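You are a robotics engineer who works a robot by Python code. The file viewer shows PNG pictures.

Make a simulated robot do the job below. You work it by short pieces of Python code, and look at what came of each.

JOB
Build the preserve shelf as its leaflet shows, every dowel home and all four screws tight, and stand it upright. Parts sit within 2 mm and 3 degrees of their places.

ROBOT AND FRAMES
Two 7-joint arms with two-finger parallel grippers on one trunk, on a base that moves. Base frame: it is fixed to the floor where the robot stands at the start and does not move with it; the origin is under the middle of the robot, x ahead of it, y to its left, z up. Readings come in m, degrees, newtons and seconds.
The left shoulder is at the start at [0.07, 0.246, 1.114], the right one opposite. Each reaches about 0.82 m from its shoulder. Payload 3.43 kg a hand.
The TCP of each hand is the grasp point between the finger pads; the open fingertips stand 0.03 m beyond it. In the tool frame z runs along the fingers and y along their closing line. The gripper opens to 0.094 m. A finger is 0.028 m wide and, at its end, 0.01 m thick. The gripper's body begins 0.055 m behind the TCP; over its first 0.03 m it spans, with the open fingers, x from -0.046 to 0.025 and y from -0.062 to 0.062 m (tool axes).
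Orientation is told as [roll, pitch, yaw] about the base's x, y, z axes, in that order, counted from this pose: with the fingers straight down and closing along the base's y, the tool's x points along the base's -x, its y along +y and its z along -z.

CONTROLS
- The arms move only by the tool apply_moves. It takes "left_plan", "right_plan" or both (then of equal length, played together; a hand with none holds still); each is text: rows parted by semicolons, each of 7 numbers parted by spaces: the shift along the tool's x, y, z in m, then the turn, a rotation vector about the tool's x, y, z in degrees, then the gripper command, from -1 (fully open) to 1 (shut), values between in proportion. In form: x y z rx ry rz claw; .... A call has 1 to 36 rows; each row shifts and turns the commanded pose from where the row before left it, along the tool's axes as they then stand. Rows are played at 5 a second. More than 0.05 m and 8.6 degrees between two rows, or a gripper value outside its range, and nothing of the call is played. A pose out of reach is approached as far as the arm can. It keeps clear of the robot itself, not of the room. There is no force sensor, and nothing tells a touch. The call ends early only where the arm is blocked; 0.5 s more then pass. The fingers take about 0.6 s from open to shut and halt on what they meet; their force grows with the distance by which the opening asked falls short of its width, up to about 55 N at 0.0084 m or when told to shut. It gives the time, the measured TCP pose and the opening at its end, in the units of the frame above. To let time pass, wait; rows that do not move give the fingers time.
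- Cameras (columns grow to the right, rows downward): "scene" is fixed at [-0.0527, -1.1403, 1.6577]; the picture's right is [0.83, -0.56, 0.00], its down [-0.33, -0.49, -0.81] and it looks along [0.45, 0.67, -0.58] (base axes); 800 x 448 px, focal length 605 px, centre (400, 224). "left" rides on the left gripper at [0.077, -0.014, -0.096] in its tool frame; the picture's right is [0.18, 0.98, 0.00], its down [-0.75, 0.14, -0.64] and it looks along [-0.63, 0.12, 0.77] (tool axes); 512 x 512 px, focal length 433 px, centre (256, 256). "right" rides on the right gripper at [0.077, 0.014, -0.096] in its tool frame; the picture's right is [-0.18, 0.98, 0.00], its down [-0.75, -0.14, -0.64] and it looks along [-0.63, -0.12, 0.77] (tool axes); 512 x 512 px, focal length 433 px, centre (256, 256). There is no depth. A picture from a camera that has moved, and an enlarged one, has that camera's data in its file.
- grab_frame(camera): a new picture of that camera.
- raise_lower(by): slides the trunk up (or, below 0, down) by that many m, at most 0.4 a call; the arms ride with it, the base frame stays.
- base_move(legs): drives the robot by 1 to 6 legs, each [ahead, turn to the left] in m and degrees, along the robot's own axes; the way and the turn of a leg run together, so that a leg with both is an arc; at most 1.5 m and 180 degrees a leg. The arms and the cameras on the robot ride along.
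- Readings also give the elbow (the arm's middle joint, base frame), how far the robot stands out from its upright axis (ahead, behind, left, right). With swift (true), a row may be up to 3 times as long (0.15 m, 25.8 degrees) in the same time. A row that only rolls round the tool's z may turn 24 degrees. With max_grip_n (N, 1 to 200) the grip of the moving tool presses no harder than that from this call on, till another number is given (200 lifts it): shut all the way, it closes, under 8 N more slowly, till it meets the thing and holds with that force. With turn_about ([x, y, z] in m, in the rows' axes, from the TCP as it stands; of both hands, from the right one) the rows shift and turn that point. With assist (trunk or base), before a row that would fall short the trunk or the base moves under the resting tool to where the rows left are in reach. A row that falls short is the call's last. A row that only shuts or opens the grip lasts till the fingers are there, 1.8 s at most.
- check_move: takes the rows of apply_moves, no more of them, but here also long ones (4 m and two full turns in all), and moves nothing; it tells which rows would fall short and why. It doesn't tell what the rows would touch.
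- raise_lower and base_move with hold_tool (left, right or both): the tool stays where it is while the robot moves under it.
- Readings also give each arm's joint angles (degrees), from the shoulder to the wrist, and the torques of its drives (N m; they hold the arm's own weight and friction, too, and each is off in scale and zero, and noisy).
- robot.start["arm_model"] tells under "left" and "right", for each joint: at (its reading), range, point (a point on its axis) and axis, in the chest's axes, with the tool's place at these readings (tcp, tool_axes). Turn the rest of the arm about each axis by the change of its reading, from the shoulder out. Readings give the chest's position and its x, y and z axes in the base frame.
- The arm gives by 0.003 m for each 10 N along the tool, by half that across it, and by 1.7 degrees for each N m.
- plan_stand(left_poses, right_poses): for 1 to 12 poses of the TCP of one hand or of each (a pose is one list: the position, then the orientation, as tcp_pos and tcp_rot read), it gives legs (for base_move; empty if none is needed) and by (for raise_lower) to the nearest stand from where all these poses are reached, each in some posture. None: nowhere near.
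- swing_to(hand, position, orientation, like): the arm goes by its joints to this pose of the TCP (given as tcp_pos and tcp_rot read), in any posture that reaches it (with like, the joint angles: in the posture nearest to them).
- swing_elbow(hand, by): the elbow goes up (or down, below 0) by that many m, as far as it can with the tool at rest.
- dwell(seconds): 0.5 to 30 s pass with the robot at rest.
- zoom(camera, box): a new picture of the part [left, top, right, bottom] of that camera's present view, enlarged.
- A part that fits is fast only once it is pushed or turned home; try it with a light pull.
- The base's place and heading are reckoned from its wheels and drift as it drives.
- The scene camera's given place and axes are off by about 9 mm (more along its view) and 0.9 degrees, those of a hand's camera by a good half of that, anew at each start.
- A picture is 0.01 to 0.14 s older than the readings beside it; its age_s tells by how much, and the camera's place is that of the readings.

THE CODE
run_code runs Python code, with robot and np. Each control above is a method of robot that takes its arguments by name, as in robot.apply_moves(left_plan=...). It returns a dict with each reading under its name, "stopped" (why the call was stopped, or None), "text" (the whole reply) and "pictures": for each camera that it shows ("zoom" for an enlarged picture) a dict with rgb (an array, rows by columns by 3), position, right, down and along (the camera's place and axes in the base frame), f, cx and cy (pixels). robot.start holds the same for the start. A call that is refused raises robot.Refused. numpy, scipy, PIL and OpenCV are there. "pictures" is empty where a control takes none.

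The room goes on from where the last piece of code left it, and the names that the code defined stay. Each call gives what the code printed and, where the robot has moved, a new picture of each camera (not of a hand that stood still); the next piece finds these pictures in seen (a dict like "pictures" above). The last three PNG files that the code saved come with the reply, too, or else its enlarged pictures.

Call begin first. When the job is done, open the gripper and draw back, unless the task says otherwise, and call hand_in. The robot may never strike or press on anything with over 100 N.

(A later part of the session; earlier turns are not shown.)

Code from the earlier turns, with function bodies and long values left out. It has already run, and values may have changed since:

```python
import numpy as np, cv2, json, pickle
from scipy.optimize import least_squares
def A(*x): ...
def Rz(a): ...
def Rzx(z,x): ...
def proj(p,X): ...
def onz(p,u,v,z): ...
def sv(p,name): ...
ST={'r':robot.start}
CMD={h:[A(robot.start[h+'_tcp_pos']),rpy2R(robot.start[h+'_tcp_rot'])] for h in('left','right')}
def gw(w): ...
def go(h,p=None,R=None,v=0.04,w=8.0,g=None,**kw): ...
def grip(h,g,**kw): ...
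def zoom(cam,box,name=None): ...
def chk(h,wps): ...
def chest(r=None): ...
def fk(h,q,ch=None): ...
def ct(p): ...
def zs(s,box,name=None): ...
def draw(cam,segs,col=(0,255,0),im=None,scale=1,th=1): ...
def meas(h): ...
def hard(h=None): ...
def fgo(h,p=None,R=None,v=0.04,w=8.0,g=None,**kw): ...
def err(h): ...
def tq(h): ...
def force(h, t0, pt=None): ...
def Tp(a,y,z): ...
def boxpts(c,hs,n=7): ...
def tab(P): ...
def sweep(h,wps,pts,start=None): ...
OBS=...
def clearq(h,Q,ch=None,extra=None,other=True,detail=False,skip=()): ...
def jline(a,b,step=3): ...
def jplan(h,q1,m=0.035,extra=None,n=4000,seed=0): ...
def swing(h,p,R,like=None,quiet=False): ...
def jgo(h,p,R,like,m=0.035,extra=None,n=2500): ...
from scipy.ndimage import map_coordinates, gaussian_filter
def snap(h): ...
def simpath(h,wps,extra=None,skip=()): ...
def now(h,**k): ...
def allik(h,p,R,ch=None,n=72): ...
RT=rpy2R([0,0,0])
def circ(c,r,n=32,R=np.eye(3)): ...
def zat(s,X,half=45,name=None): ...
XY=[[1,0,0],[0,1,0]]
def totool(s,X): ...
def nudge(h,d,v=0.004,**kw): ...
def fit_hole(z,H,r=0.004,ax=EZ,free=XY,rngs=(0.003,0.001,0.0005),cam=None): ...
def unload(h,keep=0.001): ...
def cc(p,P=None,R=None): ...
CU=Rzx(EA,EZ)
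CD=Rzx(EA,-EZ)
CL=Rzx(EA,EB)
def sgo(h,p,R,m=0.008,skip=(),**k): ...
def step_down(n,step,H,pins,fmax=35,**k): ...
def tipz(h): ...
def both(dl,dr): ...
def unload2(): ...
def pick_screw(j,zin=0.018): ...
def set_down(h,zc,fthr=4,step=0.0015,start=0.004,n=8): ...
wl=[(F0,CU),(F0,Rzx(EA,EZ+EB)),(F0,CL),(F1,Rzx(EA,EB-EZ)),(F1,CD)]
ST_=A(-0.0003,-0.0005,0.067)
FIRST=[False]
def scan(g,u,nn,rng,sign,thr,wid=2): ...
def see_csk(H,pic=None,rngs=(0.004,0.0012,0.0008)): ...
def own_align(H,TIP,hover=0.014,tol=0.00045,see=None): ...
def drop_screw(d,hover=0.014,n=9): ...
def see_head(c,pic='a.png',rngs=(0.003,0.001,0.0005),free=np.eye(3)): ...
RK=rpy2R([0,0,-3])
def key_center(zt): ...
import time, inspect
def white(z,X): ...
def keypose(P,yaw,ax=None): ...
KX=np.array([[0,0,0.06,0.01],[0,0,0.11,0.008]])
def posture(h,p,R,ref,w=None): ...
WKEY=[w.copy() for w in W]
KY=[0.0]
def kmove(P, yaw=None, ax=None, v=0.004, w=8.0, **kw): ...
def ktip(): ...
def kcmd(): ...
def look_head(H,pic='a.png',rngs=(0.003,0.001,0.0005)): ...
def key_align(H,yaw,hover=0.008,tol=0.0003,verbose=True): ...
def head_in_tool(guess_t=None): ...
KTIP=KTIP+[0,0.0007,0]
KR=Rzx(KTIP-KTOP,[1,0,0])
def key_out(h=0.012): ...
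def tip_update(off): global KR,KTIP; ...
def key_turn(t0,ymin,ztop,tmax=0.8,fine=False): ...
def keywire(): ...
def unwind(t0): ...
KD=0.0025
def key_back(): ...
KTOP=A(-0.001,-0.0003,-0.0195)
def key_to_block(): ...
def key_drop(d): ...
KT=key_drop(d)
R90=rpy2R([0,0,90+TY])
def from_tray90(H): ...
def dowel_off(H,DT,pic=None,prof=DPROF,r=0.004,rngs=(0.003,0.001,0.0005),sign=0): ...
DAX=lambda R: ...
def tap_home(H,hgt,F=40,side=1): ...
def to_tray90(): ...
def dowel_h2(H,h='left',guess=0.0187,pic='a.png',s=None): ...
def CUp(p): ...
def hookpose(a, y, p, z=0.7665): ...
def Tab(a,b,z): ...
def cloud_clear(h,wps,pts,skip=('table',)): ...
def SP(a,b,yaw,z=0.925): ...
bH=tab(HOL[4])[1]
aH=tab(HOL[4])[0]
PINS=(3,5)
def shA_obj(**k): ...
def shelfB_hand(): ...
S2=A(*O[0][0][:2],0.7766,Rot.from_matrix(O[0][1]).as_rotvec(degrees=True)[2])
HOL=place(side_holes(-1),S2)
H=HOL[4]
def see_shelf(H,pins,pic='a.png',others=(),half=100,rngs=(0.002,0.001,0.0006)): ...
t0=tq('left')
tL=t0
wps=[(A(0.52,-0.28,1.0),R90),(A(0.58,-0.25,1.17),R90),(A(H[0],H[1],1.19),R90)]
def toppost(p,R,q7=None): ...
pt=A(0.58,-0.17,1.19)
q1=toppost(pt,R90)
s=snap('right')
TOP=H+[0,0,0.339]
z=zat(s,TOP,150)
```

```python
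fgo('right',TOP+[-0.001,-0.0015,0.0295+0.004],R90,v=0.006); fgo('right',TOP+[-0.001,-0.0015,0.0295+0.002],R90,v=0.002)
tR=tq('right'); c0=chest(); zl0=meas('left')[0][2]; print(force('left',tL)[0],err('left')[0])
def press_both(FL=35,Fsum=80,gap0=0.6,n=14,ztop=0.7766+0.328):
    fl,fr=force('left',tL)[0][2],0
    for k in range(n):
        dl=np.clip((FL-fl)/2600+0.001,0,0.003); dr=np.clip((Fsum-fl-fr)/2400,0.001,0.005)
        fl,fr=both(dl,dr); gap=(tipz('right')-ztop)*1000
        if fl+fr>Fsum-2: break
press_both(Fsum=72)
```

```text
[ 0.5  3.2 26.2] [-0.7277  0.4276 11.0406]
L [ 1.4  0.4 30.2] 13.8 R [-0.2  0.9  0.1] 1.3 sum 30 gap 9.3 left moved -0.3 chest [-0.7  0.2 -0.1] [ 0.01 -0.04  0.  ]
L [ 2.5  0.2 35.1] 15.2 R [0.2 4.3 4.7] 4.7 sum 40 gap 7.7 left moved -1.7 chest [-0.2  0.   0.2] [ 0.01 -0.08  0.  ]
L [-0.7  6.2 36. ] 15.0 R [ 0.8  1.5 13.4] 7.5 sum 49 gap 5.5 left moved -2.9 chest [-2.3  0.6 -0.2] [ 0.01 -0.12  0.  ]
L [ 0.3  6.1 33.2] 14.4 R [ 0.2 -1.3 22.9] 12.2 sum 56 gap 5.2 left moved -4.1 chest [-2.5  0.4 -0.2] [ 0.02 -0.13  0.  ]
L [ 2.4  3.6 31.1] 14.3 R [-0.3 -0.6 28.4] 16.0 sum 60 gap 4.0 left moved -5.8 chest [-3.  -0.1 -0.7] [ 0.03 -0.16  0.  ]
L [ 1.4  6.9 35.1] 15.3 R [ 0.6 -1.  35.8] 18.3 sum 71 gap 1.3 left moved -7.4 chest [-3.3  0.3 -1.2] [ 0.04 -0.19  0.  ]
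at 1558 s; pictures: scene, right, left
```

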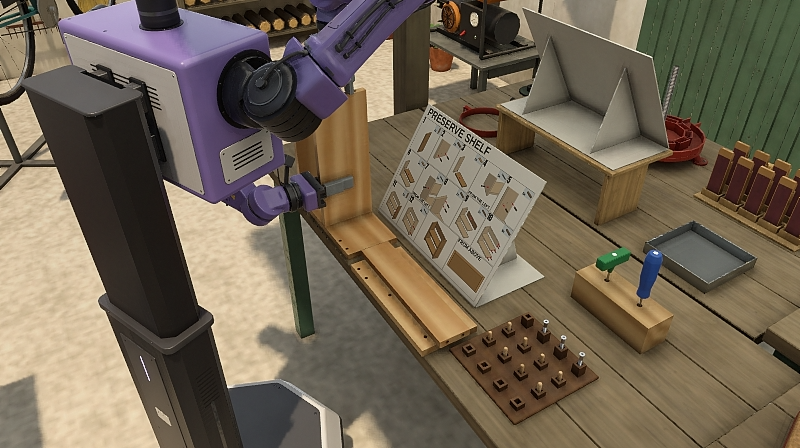

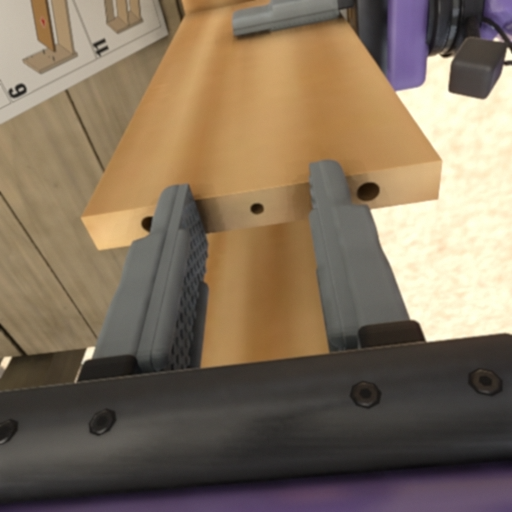

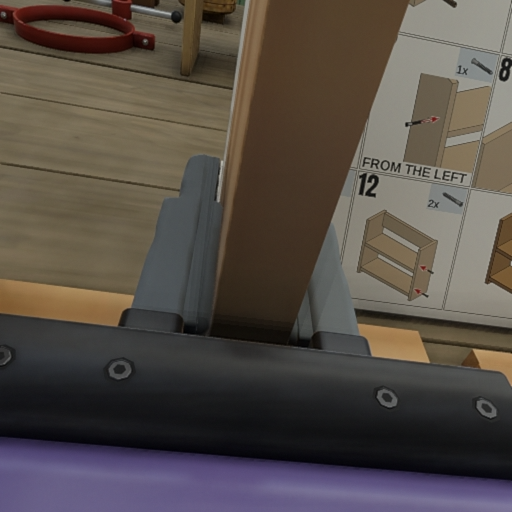

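```python
for k in range(4):
    fl,fr=both(0.0012,0.0022)
    if fl+fr>78: break
unload2(); nudge('right',[0,0,0.04],v=0.008)
s=snap('right'); TOP=H+[0,0,0.328]
def end_holes(s,T,R=None,xs=(-0.04,0,0.04),rs=(0.004,0.0025,0.004),pic='a.png'):
    R=Rz(S2[3]) if R is None else R; cam=cc(s); ob=[]; im=s['rgb']
    for x,r in zip(xs,rs):
        X=T+R@A(x,0,0); u=proj(cam,X)
        if u.min()<20 or u.max()>492: continue
        z=zat(s,X,43)
        try: c,n,m=fit_hole(z,X,r); ob.append((x,c,n,m))
        except RuntimeError: pass
    return ob
for T in (TOP,HOL[1]+[0,0,0.328]): print(end_holes(s,T))
```

```text
L [ 2.7  7.1 33.7] 15.0 R [ 0.8  0.7 39.5] 20.1 sum 73 gap 0.9 left moved -8.9 chest [-3.6  0.1 -1.2] [ 0.05 -0.21  0.  ]
L [ 1.6  8.2 36.4] 16.4 R [ 1.7  1.7 41.3] 22.4 sum 78 gap 1.0 left moved -8.7 chest [-3.7  0.7  0.3] [ 0.06 -0.23  0.  ]
STOPPED: stopped in row 2 (right hand): the arm was blocked; the commanded pose is now the measured one
['stopped in row 2 (right hand): the arm was blocked; the commanded pose is now the measured one']
left [ 0.5024 -0.0321  0.8871] [22.2, 89.9, -160.4] w 0.0199 q [16.2, 24.7, 94.3, 98.7, 119.3, -69.7, -54.3] tq [6.7, -3.87, 6.57, 7.89, -1.57, -1.03, -0.25]
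right [ 0.5203 -0.0351  1.1342] [0.1, 0.0, 87.6] w 0.0401 q [132.4, 25.8, 59.7, 115.2, -34.3, -81.0, 28.7] tq [11.42, 0.65, 4.89, -3.14, -0.01, 0.33, 0.07]
Traceback (most recent call last):
  File "code204", line 2, in <module>
    fl,fr=both(0.0012,0.0022)
          ~~~~^^^^^^^^^^^^^^^
  File "code112", line 8, in both
    play({'left':path('left',[(CMD['left'][0]-[0,0,dl],None)],v=0.0015),'right':path('right',[(CMD['right'][0]-[0,0,dr],None)],v=0.0015)},tol=0.04)
    ~~~~^^^^^^^^^^^^^^^^^^^^^^^^^^^^^^^^^^^^^^^^^^^^^^^^^^^^^^^^^^^^^^^^^^^^^^^^^^^^^^^^^^^^^^^^^^^^^^^^^^^^^^^^^^^^^^^^^^^^^^^^^^^^^^^^^^^^^^^^^^^
RuntimeError: move fell short or is off
at 1561 s; pictures: scene, right, left
```

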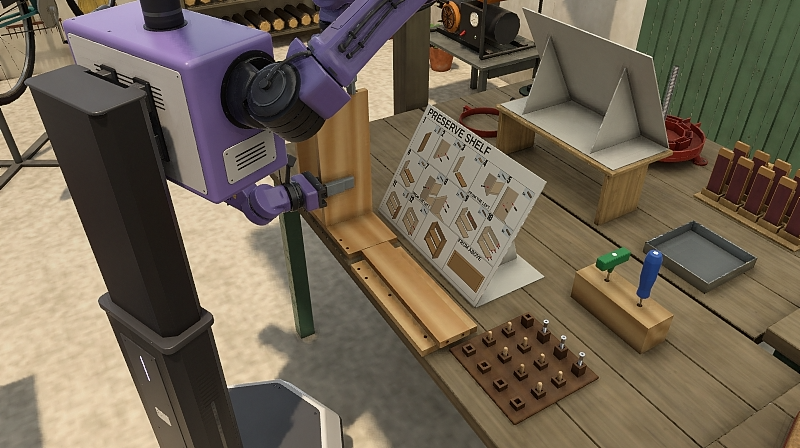

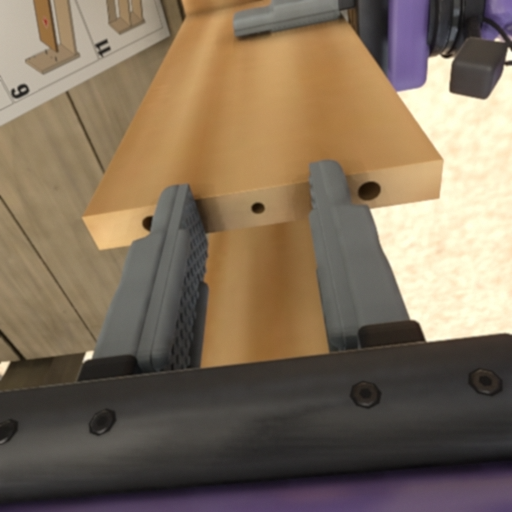

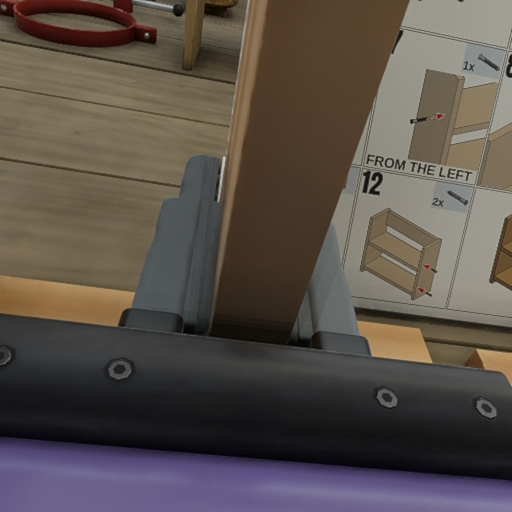

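```python
print(force('left',tL)[0],force('right',tR)[0],ST['r']['text'][:900])
hard(); nudge('right',[0,0,0.04],v=0.006); print(force('left',tL)[0],err('left'),err('right'))
```

```text
[-2.5  0.9 -1. ] [0.4 3.6 4.1] clock: 1560.8
left_tcp_pos: [0.5024, -0.0321, 0.8871]
left_tcp_rot: [22.2, 89.9, -160.4]
left_width: 0.0199
left_joint angles: [16.2, 24.7, 94.3, 98.7, 119.3, -69.7, -54.3]
left_joint torques: [6.7, -3.87, 6.57, 7.89, -1.57, -1.03, -0.25]
left_elbow: [0.1496, 0.2481, 0.9934]
right_tcp_pos: [0.5203, -0.0351, 1.1342]
right_tcp_rot: [0.1, 0.0, 87.6]
right_width: 0.0401
right_joint angles: [132.4, 25.8, 59.7, 115.2, -34.3, -81.0, 28.7]
right_joint torques: [11.42, 0.65, 4.89, -3.14, -0.01, 0.33, 0.07]
right_elbow: [0.5113, -0.3501, 1.4308]
left joints allow a turn about the tool's z of: [140.0, -230.0]
right joints allow a turn about the tool's z of: [200.0, -260.0]
trunk travel left (down, up): [-0.842, -0.002]
robot x, y, heading: [0.128, -0.1217, 20.7]
stands out: [0.453, 0.272, 0.402, 0.421]
chest position: [0.1286, -0.123, 1.2607]
chest axes: [[0.9375, 0.3481, -0.0002], [-0.3481, 0.9375
[-2.4  2.3 -1. ] (array([2.061 , 1.0782, 0.392 ]), array([-0.1464, -0.2841,  0.0746])) (array([-2.5012,  0.9101, -1.643 ]), array([ 0.3436, -0.419 ,  0.0308]))
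at 1564 s; pictures: scene, right, left
```

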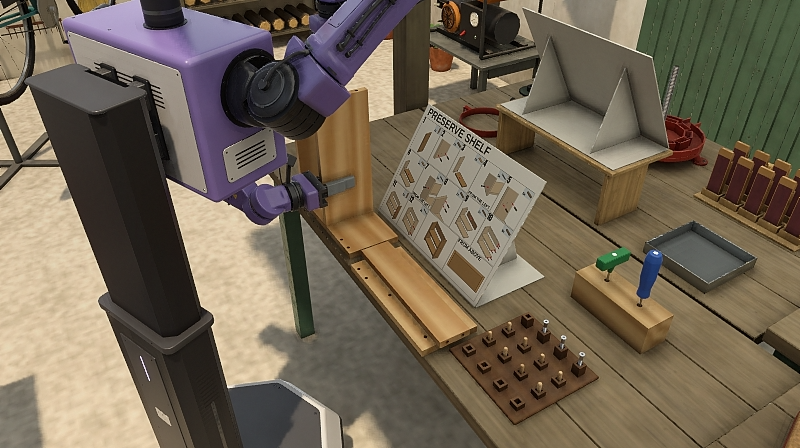

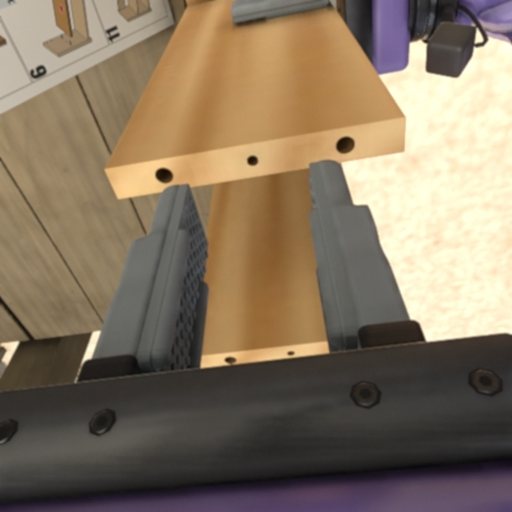

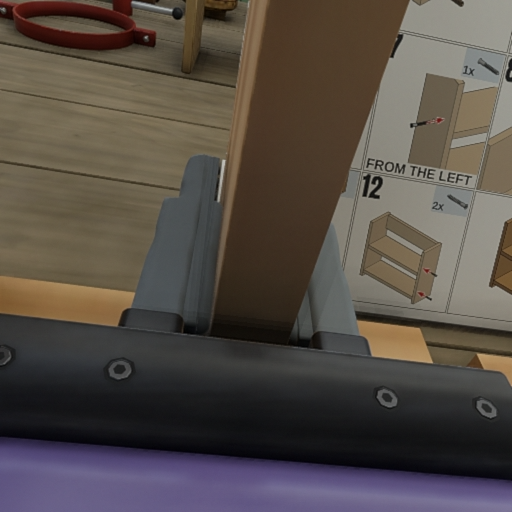

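```python
z1=zoom('scene',[305,185,405,260],'b.png')
sgo('right',A(0.58,-0.17,1.19),R90); 
qT=posture('right',A(0.57,-0.56,0.95),RT,[158,38,-50,115,0,-25,-25]); print(qT.round())
SX=np.array([[0,0,0.06,0.012]])
W,good=jplan('right',qT,0.05,SX,3000); print(good)
for w in W: p,R=fk('right',w); print(w.round(),p.round(2),np.degrees(np.arccos(min(1,-R[2,2]))).round())
ZJ=meas('left')[0][2]-0.7766; print(ZJ)
ASM=np.concatenate([boxpts([0.164-ZJ,0,0.0169],[0.164,0.008,0.065],6),boxpts([0.164-ZJ,-0.14,0.0169],[0.164,0.008,0.065],6),boxpts([-ZJ-0.008,-0.018,0.0169],[0.008,0.15,0.065],6)])
p=CMD['left'][0]; F0=Tp(0.05,0.17,0.98); F1=Tp(0.05,0.17,1.05)
fl=[(A(p[0],p[1],0.92),CU),(F0,CU),(F0,wl[1][1]),(F1,CL),(F1,wl[3][1]),(F1,CD),(Tp(0.053,0.04,1.0),CD)]
for a,b in zip([CMD['left']]+fl,fl): sweep('left',[b],ASM,start=list(a))
print(chk('left',fl))
```

```text
[155.  38. -50. 115.   0. -25. -27.]
plan clear 0.058 want 0.05 tcp box [ 0.57 -0.56  0.95] [ 0.58 -0.17  1.19]
True
[ 145.   53.   52.  122.  -29. -100.   19.] [ 0.58 -0.17  1.19] 0.0
[154.  48.  29. 122. -25. -97.   9.] [ 0.58 -0.23  1.13] 13.0
[158.  44.   0. 118. -20. -90.  -3.] [ 0.57 -0.34  1.06] 27.0
[158.  42. -21. 114. -17. -73. -10.] [ 0.57 -0.42  1.01] 26.0
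[156.  39. -42. 111.  -8. -46. -23.] [ 0.57 -0.51  0.97] 14.0
[155.  38. -50. 115.   0. -25. -27.] [ 0.57 -0.56  0.95] 0.0
0.11057570120766858
leaflet 0.022 chest 0.183 zmin 0.772
leaflet 0.036 chest 0.188 zmin 0.798
leaflet 0.074 chest 0.188 zmin 0.772
leaflet 0.075 chest 0.188 zmin 0.776
leaflet 0.088 chest 0.178 zmin 0.792
leaflet 0.054 chest 0.177 zmin 0.787
leaflet 0.03 chest 0.146 zmin 0.783
every row is in reach
at 1566 s; pictures: scene, right, left, b.png
```

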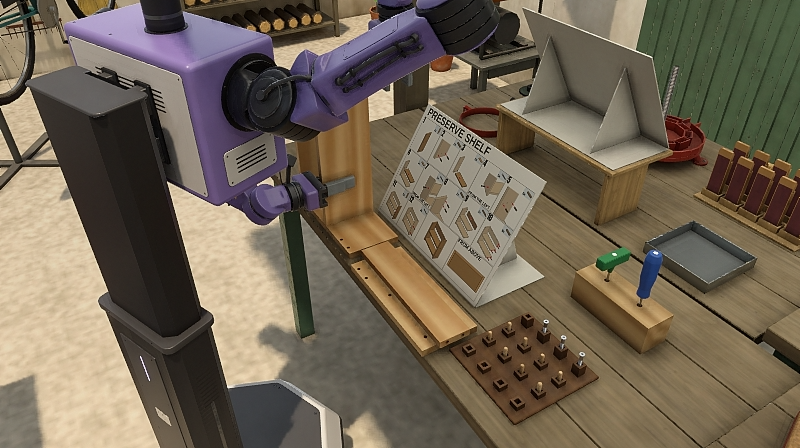

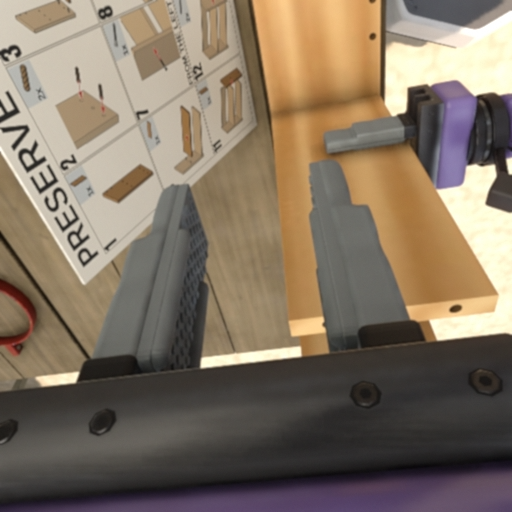

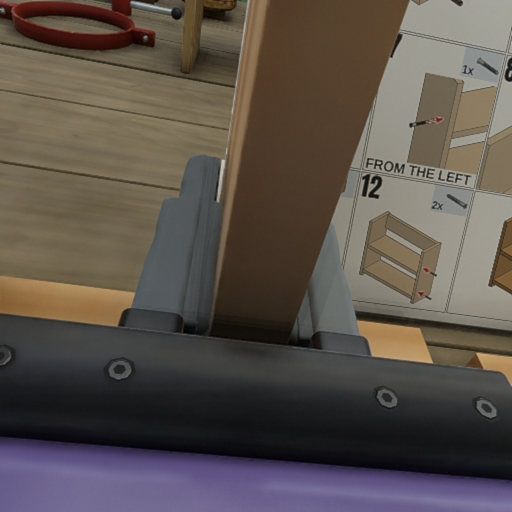

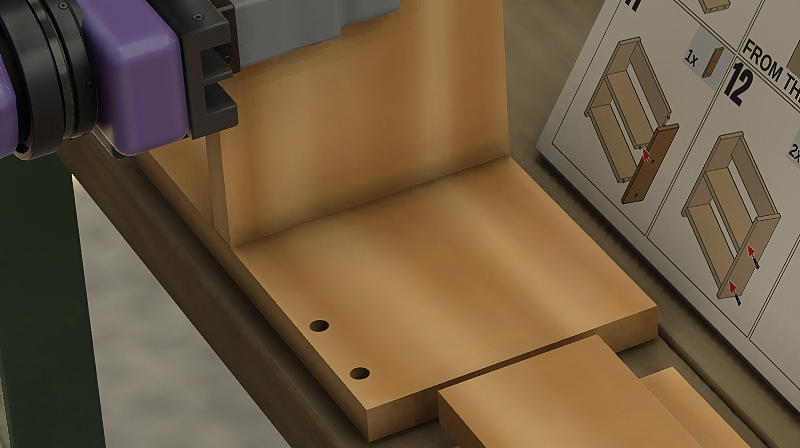

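```python
WTOP=[w.copy() for w in W]
def route(h,W):
    for q in W:
        p,R=fk(h,q); swing(h,p,R,q,True)
        if np.abs(A(ST['r'][h+'_joint angles'])-q).max()>20: print('posture differs',q.round(),ST['r'][h+'_joint angles'])
    print(h,'q',ST['r'][h+'_joint angles'])
route('right',WTOP[1:])
for k in ('shA','shB'): OBS.pop(k,None)
F0=Tp(0.05,0.18,0.99); F1=Tp(0.05,0.18,1.05)
fl=[(A(p0[0],p0[1],0.92),CU) for p0 in [CMD['left'][0]]]+[(F0,CU),(F0+[0,0,0.02],wl[1][1]),(F1,CL),(F1,wl[3][1]),(F1,CD),(Tp(0.053,0.04,1.0),CD)]
fgo('left',*fl[0],v=0.004); print(err('left'),ST['r']['left_width'])
for w in fl[1:]:
    sweep('left',[w],ASM); fgo('left',*w,v=0.02,w=5); print(ST['r']['left_joint angles'],ST['r']['left_width'],err('left')[1].round(1))
```

```text
right q [155.9, 38.1, -50.5, 114.8, 0.0, -25.0, -27.4]
(array([1.5992, 1.6135, 0.6387]), array([-0.0055, -0.1856, -0.2543])) 0.0199
leaflet 0.036 chest 0.188 zmin 0.798
[26.4, 65.3, 103.4, 125.4, 125.2, -54.4, -47.0] 0.0199 [-0.1 -0.1 -0.3]
leaflet 0.08 chest 0.192 zmin 0.802
[20.8, 66.0, 111.3, 128.5, 127.3, -51.8, -7.4] 0.0199 [ 0.4 -0.4 -0. ]
leaflet 0.078 chest 0.192 zmin 0.804
[16.1, 68.3, 120.7, 134.6, 134.7, -49.0, 29.8] 0.0199 [ 0.4 -0.2 -0.2]
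leaflet 0.088 chest 0.182 zmin 0.792
[10.0, 66.9, 127.3, 134.7, 134.5, -46.6, 71.9] 0.0199 [ 0.3 -0.2  0.1]
leaflet 0.055 chest 0.181 zmin 0.787
[12.4, 67.5, 124.7, 134.8, 134.5, -47.6, 118.2] 0.02 [ 0.3 -0.3 -0.1]
leaflet 0.03 chest 0.147 zmin 0.783
[10.4, 40.3, 110.8, 126.1, 129.3, -58.8, 105.0] 0.02 [-0.1 -0.2 -0. ]
at 1590 s; pictures: scene, right, left
```

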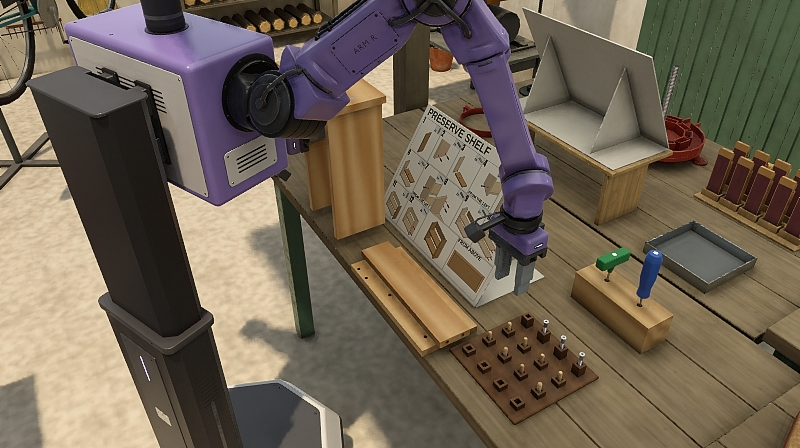

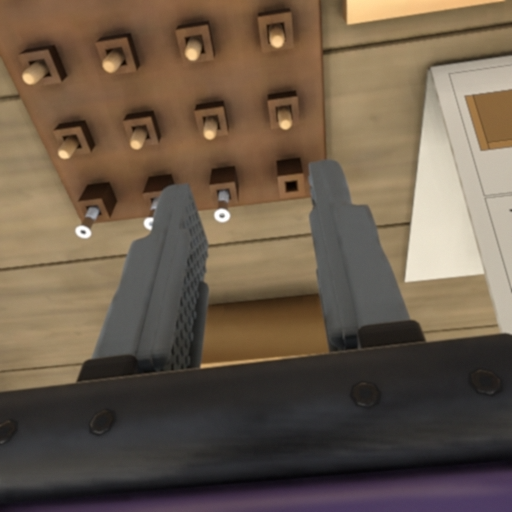

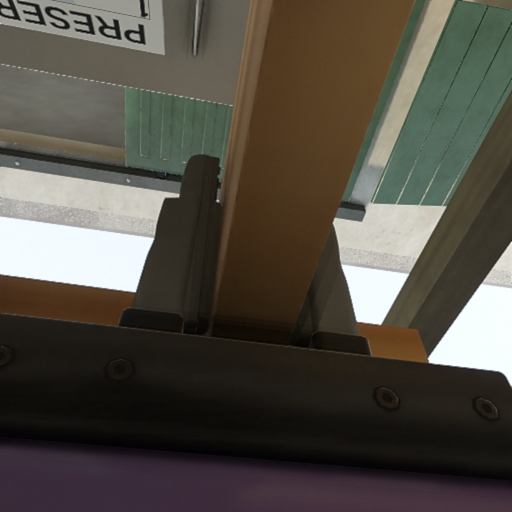

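```python
set_down('left',0.7605+0.328-ZJ,fthr=9,n=10)
p,R=meas('left'); HS2=p+R@A(-ZJ-0.016,0.001,0.0169); HS2[2]=1.1040; print(HS2)
t=tab(HS2); OBS['asm']=(A(t[0]-0.066,t[1]-0.169,0.76),A(t[0]+0.066,t[1]+0.133,1.105))
pick_screw(1); sgo('right',A(0.57,-0.56,0.95),RT,skip=('tray',))
print(ST['r']['right_joint angles'])
for a,b in zip(WTOP[::-1],WTOP[::-1][1:]): print(clearq('right',jline(a,b),extra=SX,detail=True))
```

```text
down: cmd -3.5 [ 0.1  4.6 10.5] [1.3 1.9 4. ]
[0.5205 0.0408 1.104 ]
picked at [ 0.6427 -0.5963  0.816 ] t [-0.4 -0.7 39.6] [ 0.8 -1.2 17.7] w 0.0081
[155.7, 38.3, -50.3, 114.6, -0.2, -24.8, -27.4]
{'leaflet': 0.071, 'table': 0.1, 'tray': 0.058, 'tools': 0.141, 'post': 0.904, 'riser': 0.36, 'bench': 0.319, 's1': 0.087, 'asm': 0.313, 'chest': 0.193, 'col': 0.224, 'other': 0.436}
{'leaflet': 0.073, 'table': 0.118, 'tray': 0.076, 'tools': 0.136, 'post': 0.8, 'riser': 0.3, 'bench': 0.366, 's1': 0.101, 'asm': 0.214, 'chest': 0.194, 'col': 0.225, 'other': 0.354}
{'leaflet': 0.077, 'table': 0.169, 'tray': 0.155, 'tools': 0.161, 'post': 0.698, 'riser': 0.299, 'bench': 0.455, 's1': 0.152, 'asm': 0.136, 'chest': 0.194, 'col': 0.225, 'other': 0.295}
{'leaflet': 0.105, 'table': 0.221, 'tray': 0.239, 'tools': 0.251, 'post': 0.625, 'riser': 0.308, 'bench': 0.548, 's1': 0.204, 'asm': 0.086, 'chest': 0.194, 'col': 0.225, 'other': 0.247}
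{'leaflet': 0.162, 'table': 0.286, 'tray': 0.361, 'tools': 0.364, 'post': 0.602, 'riser': 0.353, 'bench': 0.545, 's1': 0.269, 'asm': 0.033, 'chest': 0.197, 'col': 0.229, 'other': 0.218}
at 1606 s; pictures: scene, right, left, pick.png
```

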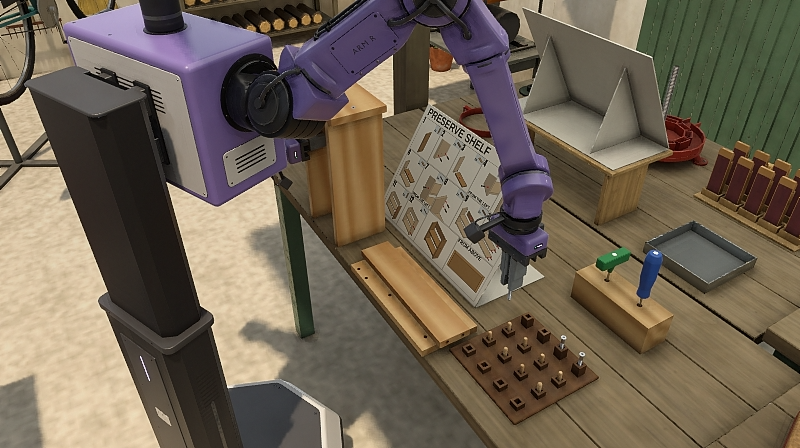

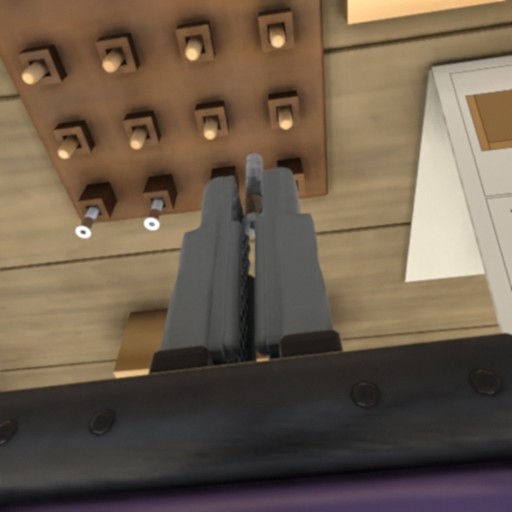

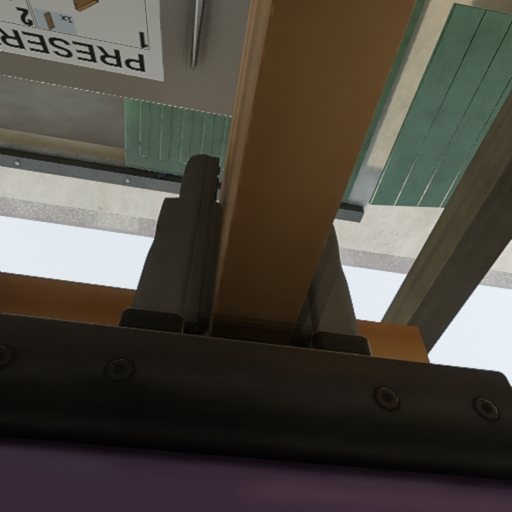

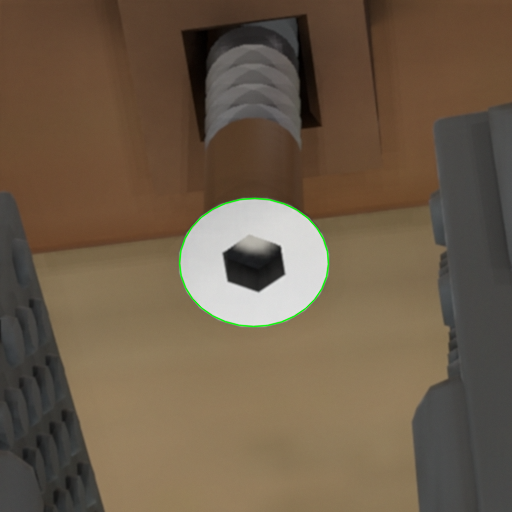

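```python
route('right',WTOP[::-1][1:]); sgo('right',A(0.57,-0.15,1.22),R90); sgo('right',HS2+[0,0,0.11],R90); print(ST['r']['right_joint angles'])
sgo('right',HS2+[0,0,0.095],R90,v=0.01)
s=snap('right'); u=proj(ct(s),ST_); z=zs(s,[u[0]-43,u[1]-43,u[0]+43,u[1]+43]); sv(draw(ct(z),[circ(ST_,0.0022),circ(ST_-[0,0,0.003],0.0035)]),'b.png'); print(ST_)
c,t=see_csk(HS2,'a.png'); print(c,t)
```

```text
right q [148.7, 51.0, 47.7, 121.5, -28.0, -96.5, 16.8]
[139.5, 10.6, 61.7, 95.0, -14.6, -90.2, 24.5]
[-0.0003 -0.0005  0.067 ]
[0.5202 0.0381 1.104 ] [0.0028 0.001  0.096 ]
at 1615 s; pictures: scene, right, b.png, a.png
```

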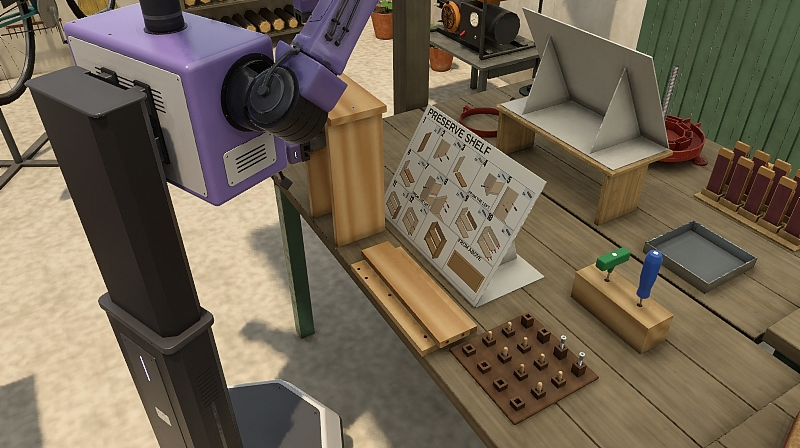

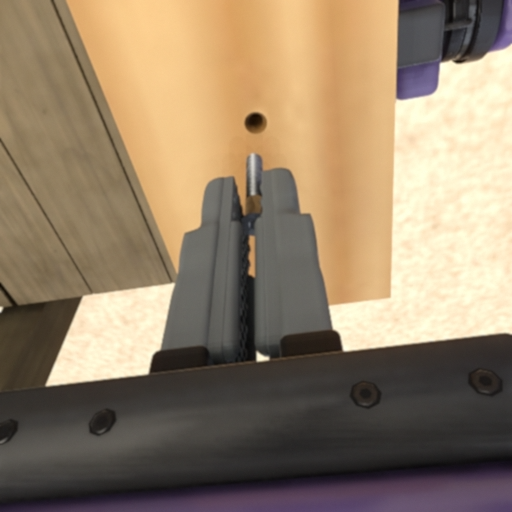

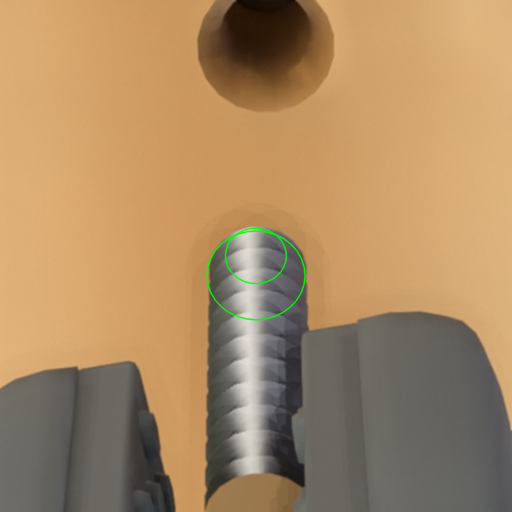

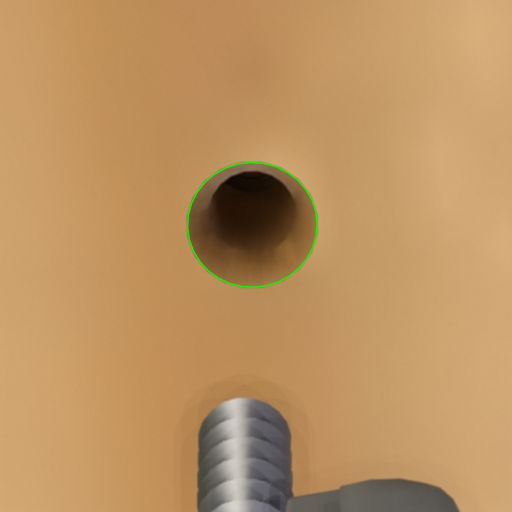

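```python
HS2,d=own_align(HS2,ST_); z0,t0=drop_screw(d)
def finger_start(t0,z0,deg=90):
    for k in range(3):
        go('right',CMD['right'][0]+[0,0,-0.0004],Rz(-deg/3)@CMD['right'][1],w=6); e=err('right')[0]
        print('depth %.1f'%((z0-CMD['right'][0][2])*1000-e[2]),e.round(1),round(tq('right')[6]-t0[6],2),ST['r']['right_width'])
finger_start(t0,z0)
```

```text
[0.5202 0.0381 1.104 ] [ -1.63  -3.06 -15.  ]
  [0.5196 0.0376 1.104 ] [-0.05 -0.49  0.54]
  [0.5198 0.0377 1.104 ] [ 0.3  -0.42  0.2 ]
  [0.5199 0.0377 1.104 ] [ 0.3  -0.45  0.2 ]
  [0.52   0.0374 1.104 ] [0.23 0.17 1.23]
depth -2.3 [0.2 0.5 1.3] [ 0.2 -0.5  0.3]
depth 0.9 [ 1.  -1.1  1.1] [0.4 2.  0.2]
depth 3.9 [0.5 0.1 1.1] [ 0.8  2.9 -1.2]
depth 5.2 [0.4 0.3 2.8] [0.3 0.5 1.9]
depth 10.5 [0.  0.7 0.5] [ 1.3 -0.1  0.3]
depth 12.4 [-0.3 -0.3  1.6] [ 0.5 -0.8  0.1]
depth 15.7 [0.4 0.6 1.3] [ 1.3 -0.1  0.3]
depth 18.8 [0.2 0.6 1.2] [2.1 1.5 1. ]
depth 19.3 [0.2 0.4 3.7] [1.8 3.6 8.4]
depth 19.3 [0.8 0.5 4.1] 0.15 0.0083
depth 19.8 [0.9 0.1 4. ] 0.16 0.0082
depth 20.8 [ 0.  -0.7  3.4] 0.15 0.0085
at 1630 s; pictures: scene, right, al.png
```

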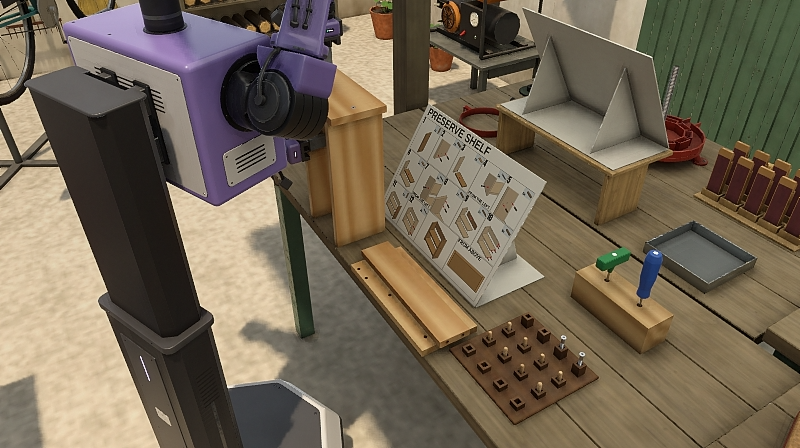

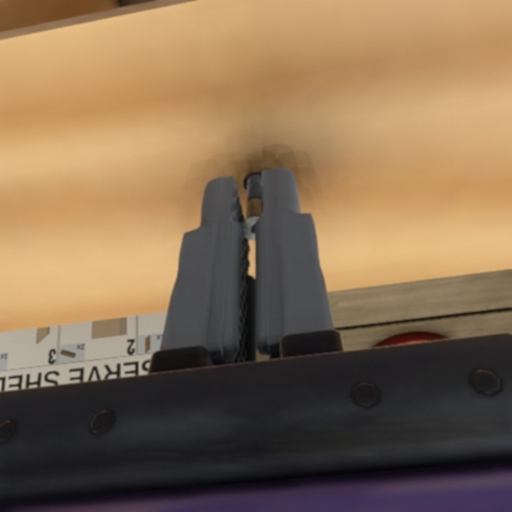

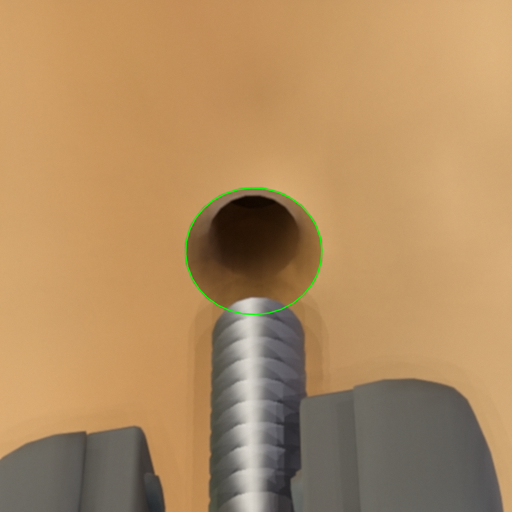

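```python
unload('right',0); grip('right',gw(0.03)); nudge('right',[0,0,0.05],v=0.01)
HEAD=HS2+[0,0,0.030]; c,n,m,z=see_head(HEAD,None,free=XY); print(c,n,m); HEAD=c
def top_to_key():
    p=CMD['right'][0]; sgo('right',A(p[0],p[1],1.26),RT); grip('right',gw(0.045)); key_back(); sgo('right',A(0.78,-0.56,1.16),RT,skip=('tools',))
def fit_tip(pic='b.png'):
    global KTIP,KR
    s=snap('right'); u=proj(ct(s),KTIP); z=zs(s,[u[0]-43,u[1]-43,u[0]+43,u[1]+43]); cam=ct(z); G=gaussian_filter(z['rgb'].astype(float),(0.8,0.8,0)); T=KTIP.copy()
    for rng in (34,12,5):
        K=Rzx(T-KTOP,[1,0,0]); V=[K@A(np.cos(a),np.sin(a),0)*0.00231 for a in np.radians(60*np.arange(6))]; X=[];D=[]
        uv=proj(cam,T+np.array(V)); il,ir=uv[:,0].argmin(),uv[:,0].argmax()
        for i in (5,1):
            for t in np.linspace(0.25,0.75,4): X.append(V[0]*(1-t)+V[i]*t); D.append(V[i]-V[0])
        for i in (il,ir):
            for d in np.linspace(0.006,0.022,6): X.append(V[i]-K[:,2]*d); D.append(K[:,2]*0.002)
        X=np.array(X); U=proj(cam,T+X); Dd=proj(cam,T+X+np.array(D)*0.01)-U; Dd/=np.linalg.norm(Dd,axis=1,keepdims=True); N=np.c_[-Dd[:,1],Dd[:,0]]
        cen=proj(cam,T-K[:,2]*0.008); N*=np.sign(((cen-U)*N).sum(1))[:,None]
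        FIRST[0]=True; g=G[...,0]
        try: E=[scan(g,u_,n_,rng,0,3.0) for u_,n_ in zip(U,N)]
        finally: FIRST[0]=False
        k=[i for i,e in enumerate(E) if e is not None]; E=np.array([E[i] for i in k])
        r=least_squares(lambda x:((proj(cam,T+X[k]+A(x[0],x[1],0)*1e-3)-E)*N[k]).sum(1),[0,0],loss='cauchy',f_scale=2); T=T+A(*r.x,0)*1e-3
    KTIP=T; KR=Rzx(KTIP-KTOP,[1,0,0]); print('tip',KTIP*1000,len(k),np.median(np.abs(r.fun)).round(2))
    if pic: sv(draw(cam,[keywire()]),pic)
def key_pick():
    global KTOP,KTIP,KR
    sgo('right',KT+[0,0,0.06],RK,skip=('tools',),v=0.02)
    for zt in (0.03,0.012,0.0): key_center(zt)
    s=snap('right'); z=zat(s,KT,45); t=totool(s,onz(cc(z),*white(z,KT),KT[2])); nudge('right',RK@A(t[0]*.6,(t[1]+0.0003)*.6,t[2]+0.0155),v=0.006)
    grip('right',1,max_grip_n=200); go('right'); s=snap('right'); z=zat(s,KT,45); KTOP=totool(s,onz(cc(z),*white(z,KT),KT[2])); print('top',KTOP*1000,ST['r']['right_width'])
    if abs(ST['r']['right_width']-0.0255)>0.0015: raise RuntimeError('bad grip')
    fgo('right',CMD['right'][0]+[0,0,0.06],None,v=0.005); fgo('right',CMD['right'][0]+[0,0,0.045],None,v=0.008)
    KTIP=A(0.002,-0.001,KTOP[2]+0.1303); KR=Rzx(KTIP-KTOP,[1,0,0]); fit_tip()
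top_to_key(); key_pick(); print(ST['r']['right_joint angles'])
```

```text
[0.5202 0.0378 1.134 ] 48 0.03
[158.8, 12.6, 37.9, 89.5, 7.2, -97.3, 86.9]
right q [151.2, 42.7, 42.8, 94.0, -14.2, -110.1, 88.8] elbow [0.4643, -0.452, 1.4431] (array([-0.5148,  0.0081, -0.487 ]), array([-0.0547,  0.0241,  0.2109]))
right q [157.0, 58.4, 22.7, 91.8, -28.9, -103.4, 66.1] elbow [0.4472, -0.5236, 1.3945] (array([-0.0222,  0.4751,  0.0125]), array([ 0.0968, -0.1978, -0.0519]))
blob [ 204  214  117  106 8902]
[ 0.8203 -0.5868  0.8971] [-0.9  0.1 60.6]
blob [  193   218   132   114 10622]
[ 0.8208 -0.5872  0.8971] [ 0.2  0.2 31.3]
blob [  188   213   144   116 11942]
[ 0.8205 -0.5871  0.8971] [ 0.2 -0.6 12.1]
blob [  189   209   155   118 12933]
blob [  173   209   167   118 13738]
top [ -1.1284  -0.0673 -15.9296] 0.0258
tip [  3.0098  -0.2106 114.3704] 20 0.4
[107.9, 60.6, 29.1, 42.2, -24.8, -81.7, 15.3]
at 1653 s; pictures: scene, right, b.png
```

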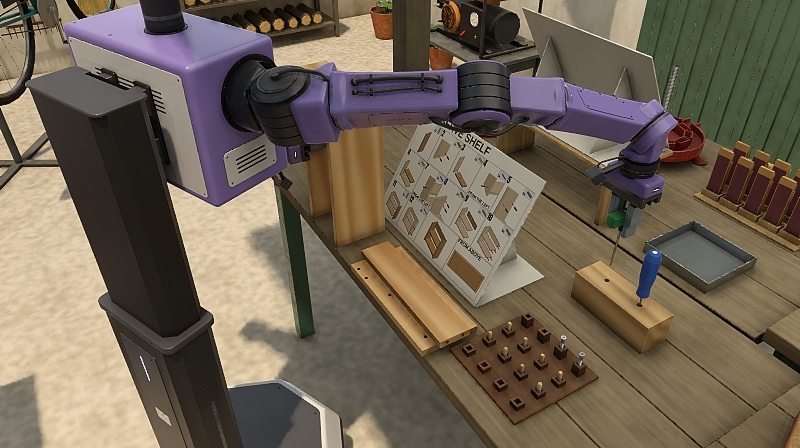

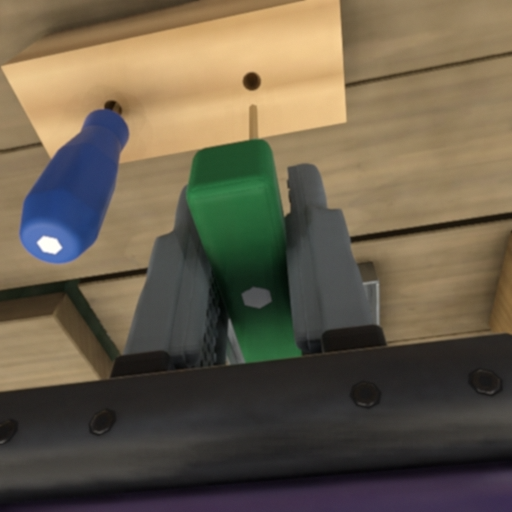

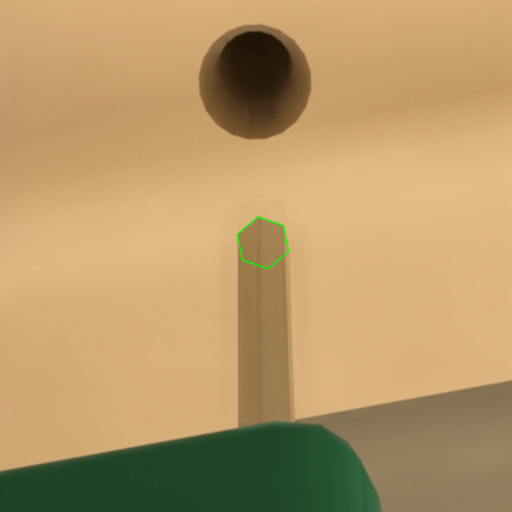

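```python
def key_to_top(HEAD):
    sgo('right',A(0.78,-0.56,1.16),RT,skip=('tools',)); print(ST['r']['right_joint angles'])
    for a,b in zip([A(ST['r']['right_joint angles'])]+WKEY[2:],WKEY[2:]):
        c=clearq('right',jline(a,b),extra=KX).min()
        if c<0.025: raise RuntimeError('not clear %.3f'%c)
    route('right',WKEY[2:]); KY[0]=0; sgo('right',*keypose(HEAD+[0,0,0.035],0),v=0.02); kmove(HEAD+[0,0,0.02])
def key_in(H,ymax,verbose=False,mind=0.0012):
    kmove(H+[0,0,0.017],ymax-25,v=0.002); c,a,q,d,nm,z=look_head(H,None)
    yaw=a+60*np.floor((ymax-a)/60); c,d=key_align(H,yaw,tol=0.0005,verbose=verbose)
    zc=kcmd()[2]+d[2]; zm=ktip()[2]+d[2]; t0=tq('right'); P=kcmd()
    kmove([P[0],P[1],zc+0.001],v=0.002); kmove([P[0],P[1],zc-0.007],v=0.001); r=head_in_tool()
    print(' in: socket %.1f yaw %.0f'%(a,yaw),'d',(d*1000).round(1),'depth',round((zm-ktip()[2])*1000,1),(r[0]*1000).round(2),r[1:3],force('right',t0)[0][2]); sv(r[3],'a.png')
    if abs(r[0][1])>0.0008 or r[0][2]<mind: raise RuntimeError('not seated')
    tip_update(r[0]); return t0
key_to_top(HEAD); ZTOP=1.1032
t0=key_in(HEAD,322,True); T,r=key_turn(t0,-60,ZTOP,tmax=1.4)
H=key_out(); t0=key_in(H,322); T,r=key_turn(t0,-60,ZTOP,tmax=1.4)
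```

```text
[153.7, 69.4, 18.4, 65.4, -34.8, -108.3, 38.4]
right q [149.1, 21.6, 53.0, 89.3, -3.5, -105.7, 101.4]
  d [-0.31  0.45 -7.98] (47, 0.01)
  d [ 0.16 -0.04 -7.85] (47, 0.01)
 in: socket 5.3 yaw 305 d [ 0.2 -0.  -7.8] depth 1.7 [-0.06 -0.17  2.72] (44, 0.02) 13.1
 turned to -60 head above 28.2 T 0.23 pic None [-0.5  0.2  5.4] [-0.06  0.01  2.48] q7 145.8 
 in: socket 3.5 yaw 304 d [ 0.3 -0.2 -7.8] depth 2.5 [-0.06 -0.02  2.42] (46, 0.01) 7.5
 turned to -60 head above 26.3 T 0.37 pic None [-0.6 -0.7  6. ] [-0.06 -0.02  2.47] q7 146.3
at 1715 s; pictures: scene, right, a.png, b.png
```

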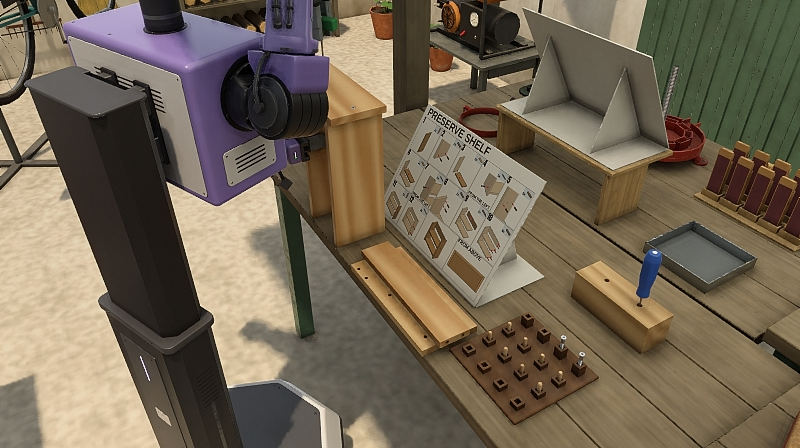

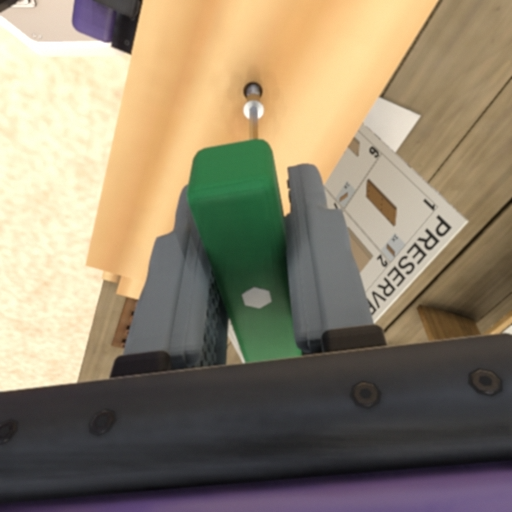

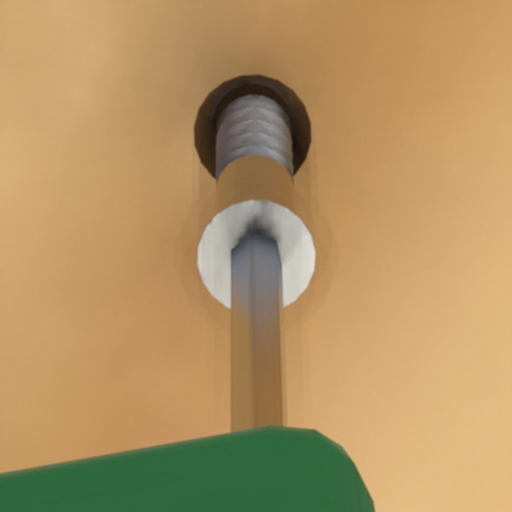

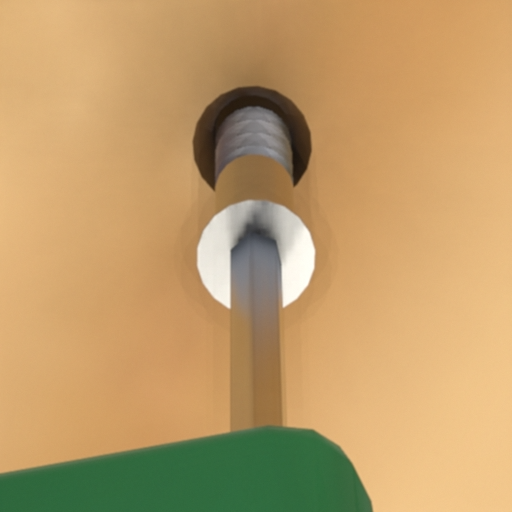

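```python
def strokes(n,ymax=322,ymin=-60,stop=0.0045):
    global t0,T,r
    for k in range(n):
        H=key_out(); t0=key_in(H,ymax); T,r=key_turn(t0,ymin,ZTOP,tmax=1.45)
        if T>1.45 or ktip()[2]+KD-ZTOP<stop: break
tw=time.time(); strokes(4); print(time.time()-tw)
```

```text
in: socket 4.5 yaw 304 d [-0.1  0.  -7.8] depth 3.4 [-0.06 -0.02  2.36] (45, 0.01) 7.0
 turned to -60 head above 22.9 T 0.53 pic None [-0.3 -0.5  5.3] [-0.06 -0.01  2.49] q7 146.5 
 in: socket 4.0 yaw 304 d [ 0.2  0.  -8. ] depth 3.8 [-0.06 -0.01  2.41] (47, 0.01) 7.1
 turned to -60 head above 19.6 T 0.50 pic None [-1.  -0.   5.7] [-0.06 -0.01  2.45] q7 143.5 
 in: socket 4.5 yaw 304 d [-0.1  0.  -8. ] depth 3.0 [-0.06 -0.02  2.35] (46, 0.02) 7.0
 turned to -60 head above 15.9 T 0.65 pic None [-0.3 -0.3  4.8] [-0.06 -0.01  2.45] q7 145.7 
 in: socket 5.4 yaw 305 d [ 0.2  0.  -9.7] depth 1.5 [-0.06 -0.01  2.35] (46, 0.02) 13.2
 turned to -60 head above 13.6 T 0.78 pic None [-0.2  0.6  5.6] [-0.07 -0.04  2.44] q7 144.3 
515.754832983017
at 1831 s; pictures: scene, right, a.png, b.png
```

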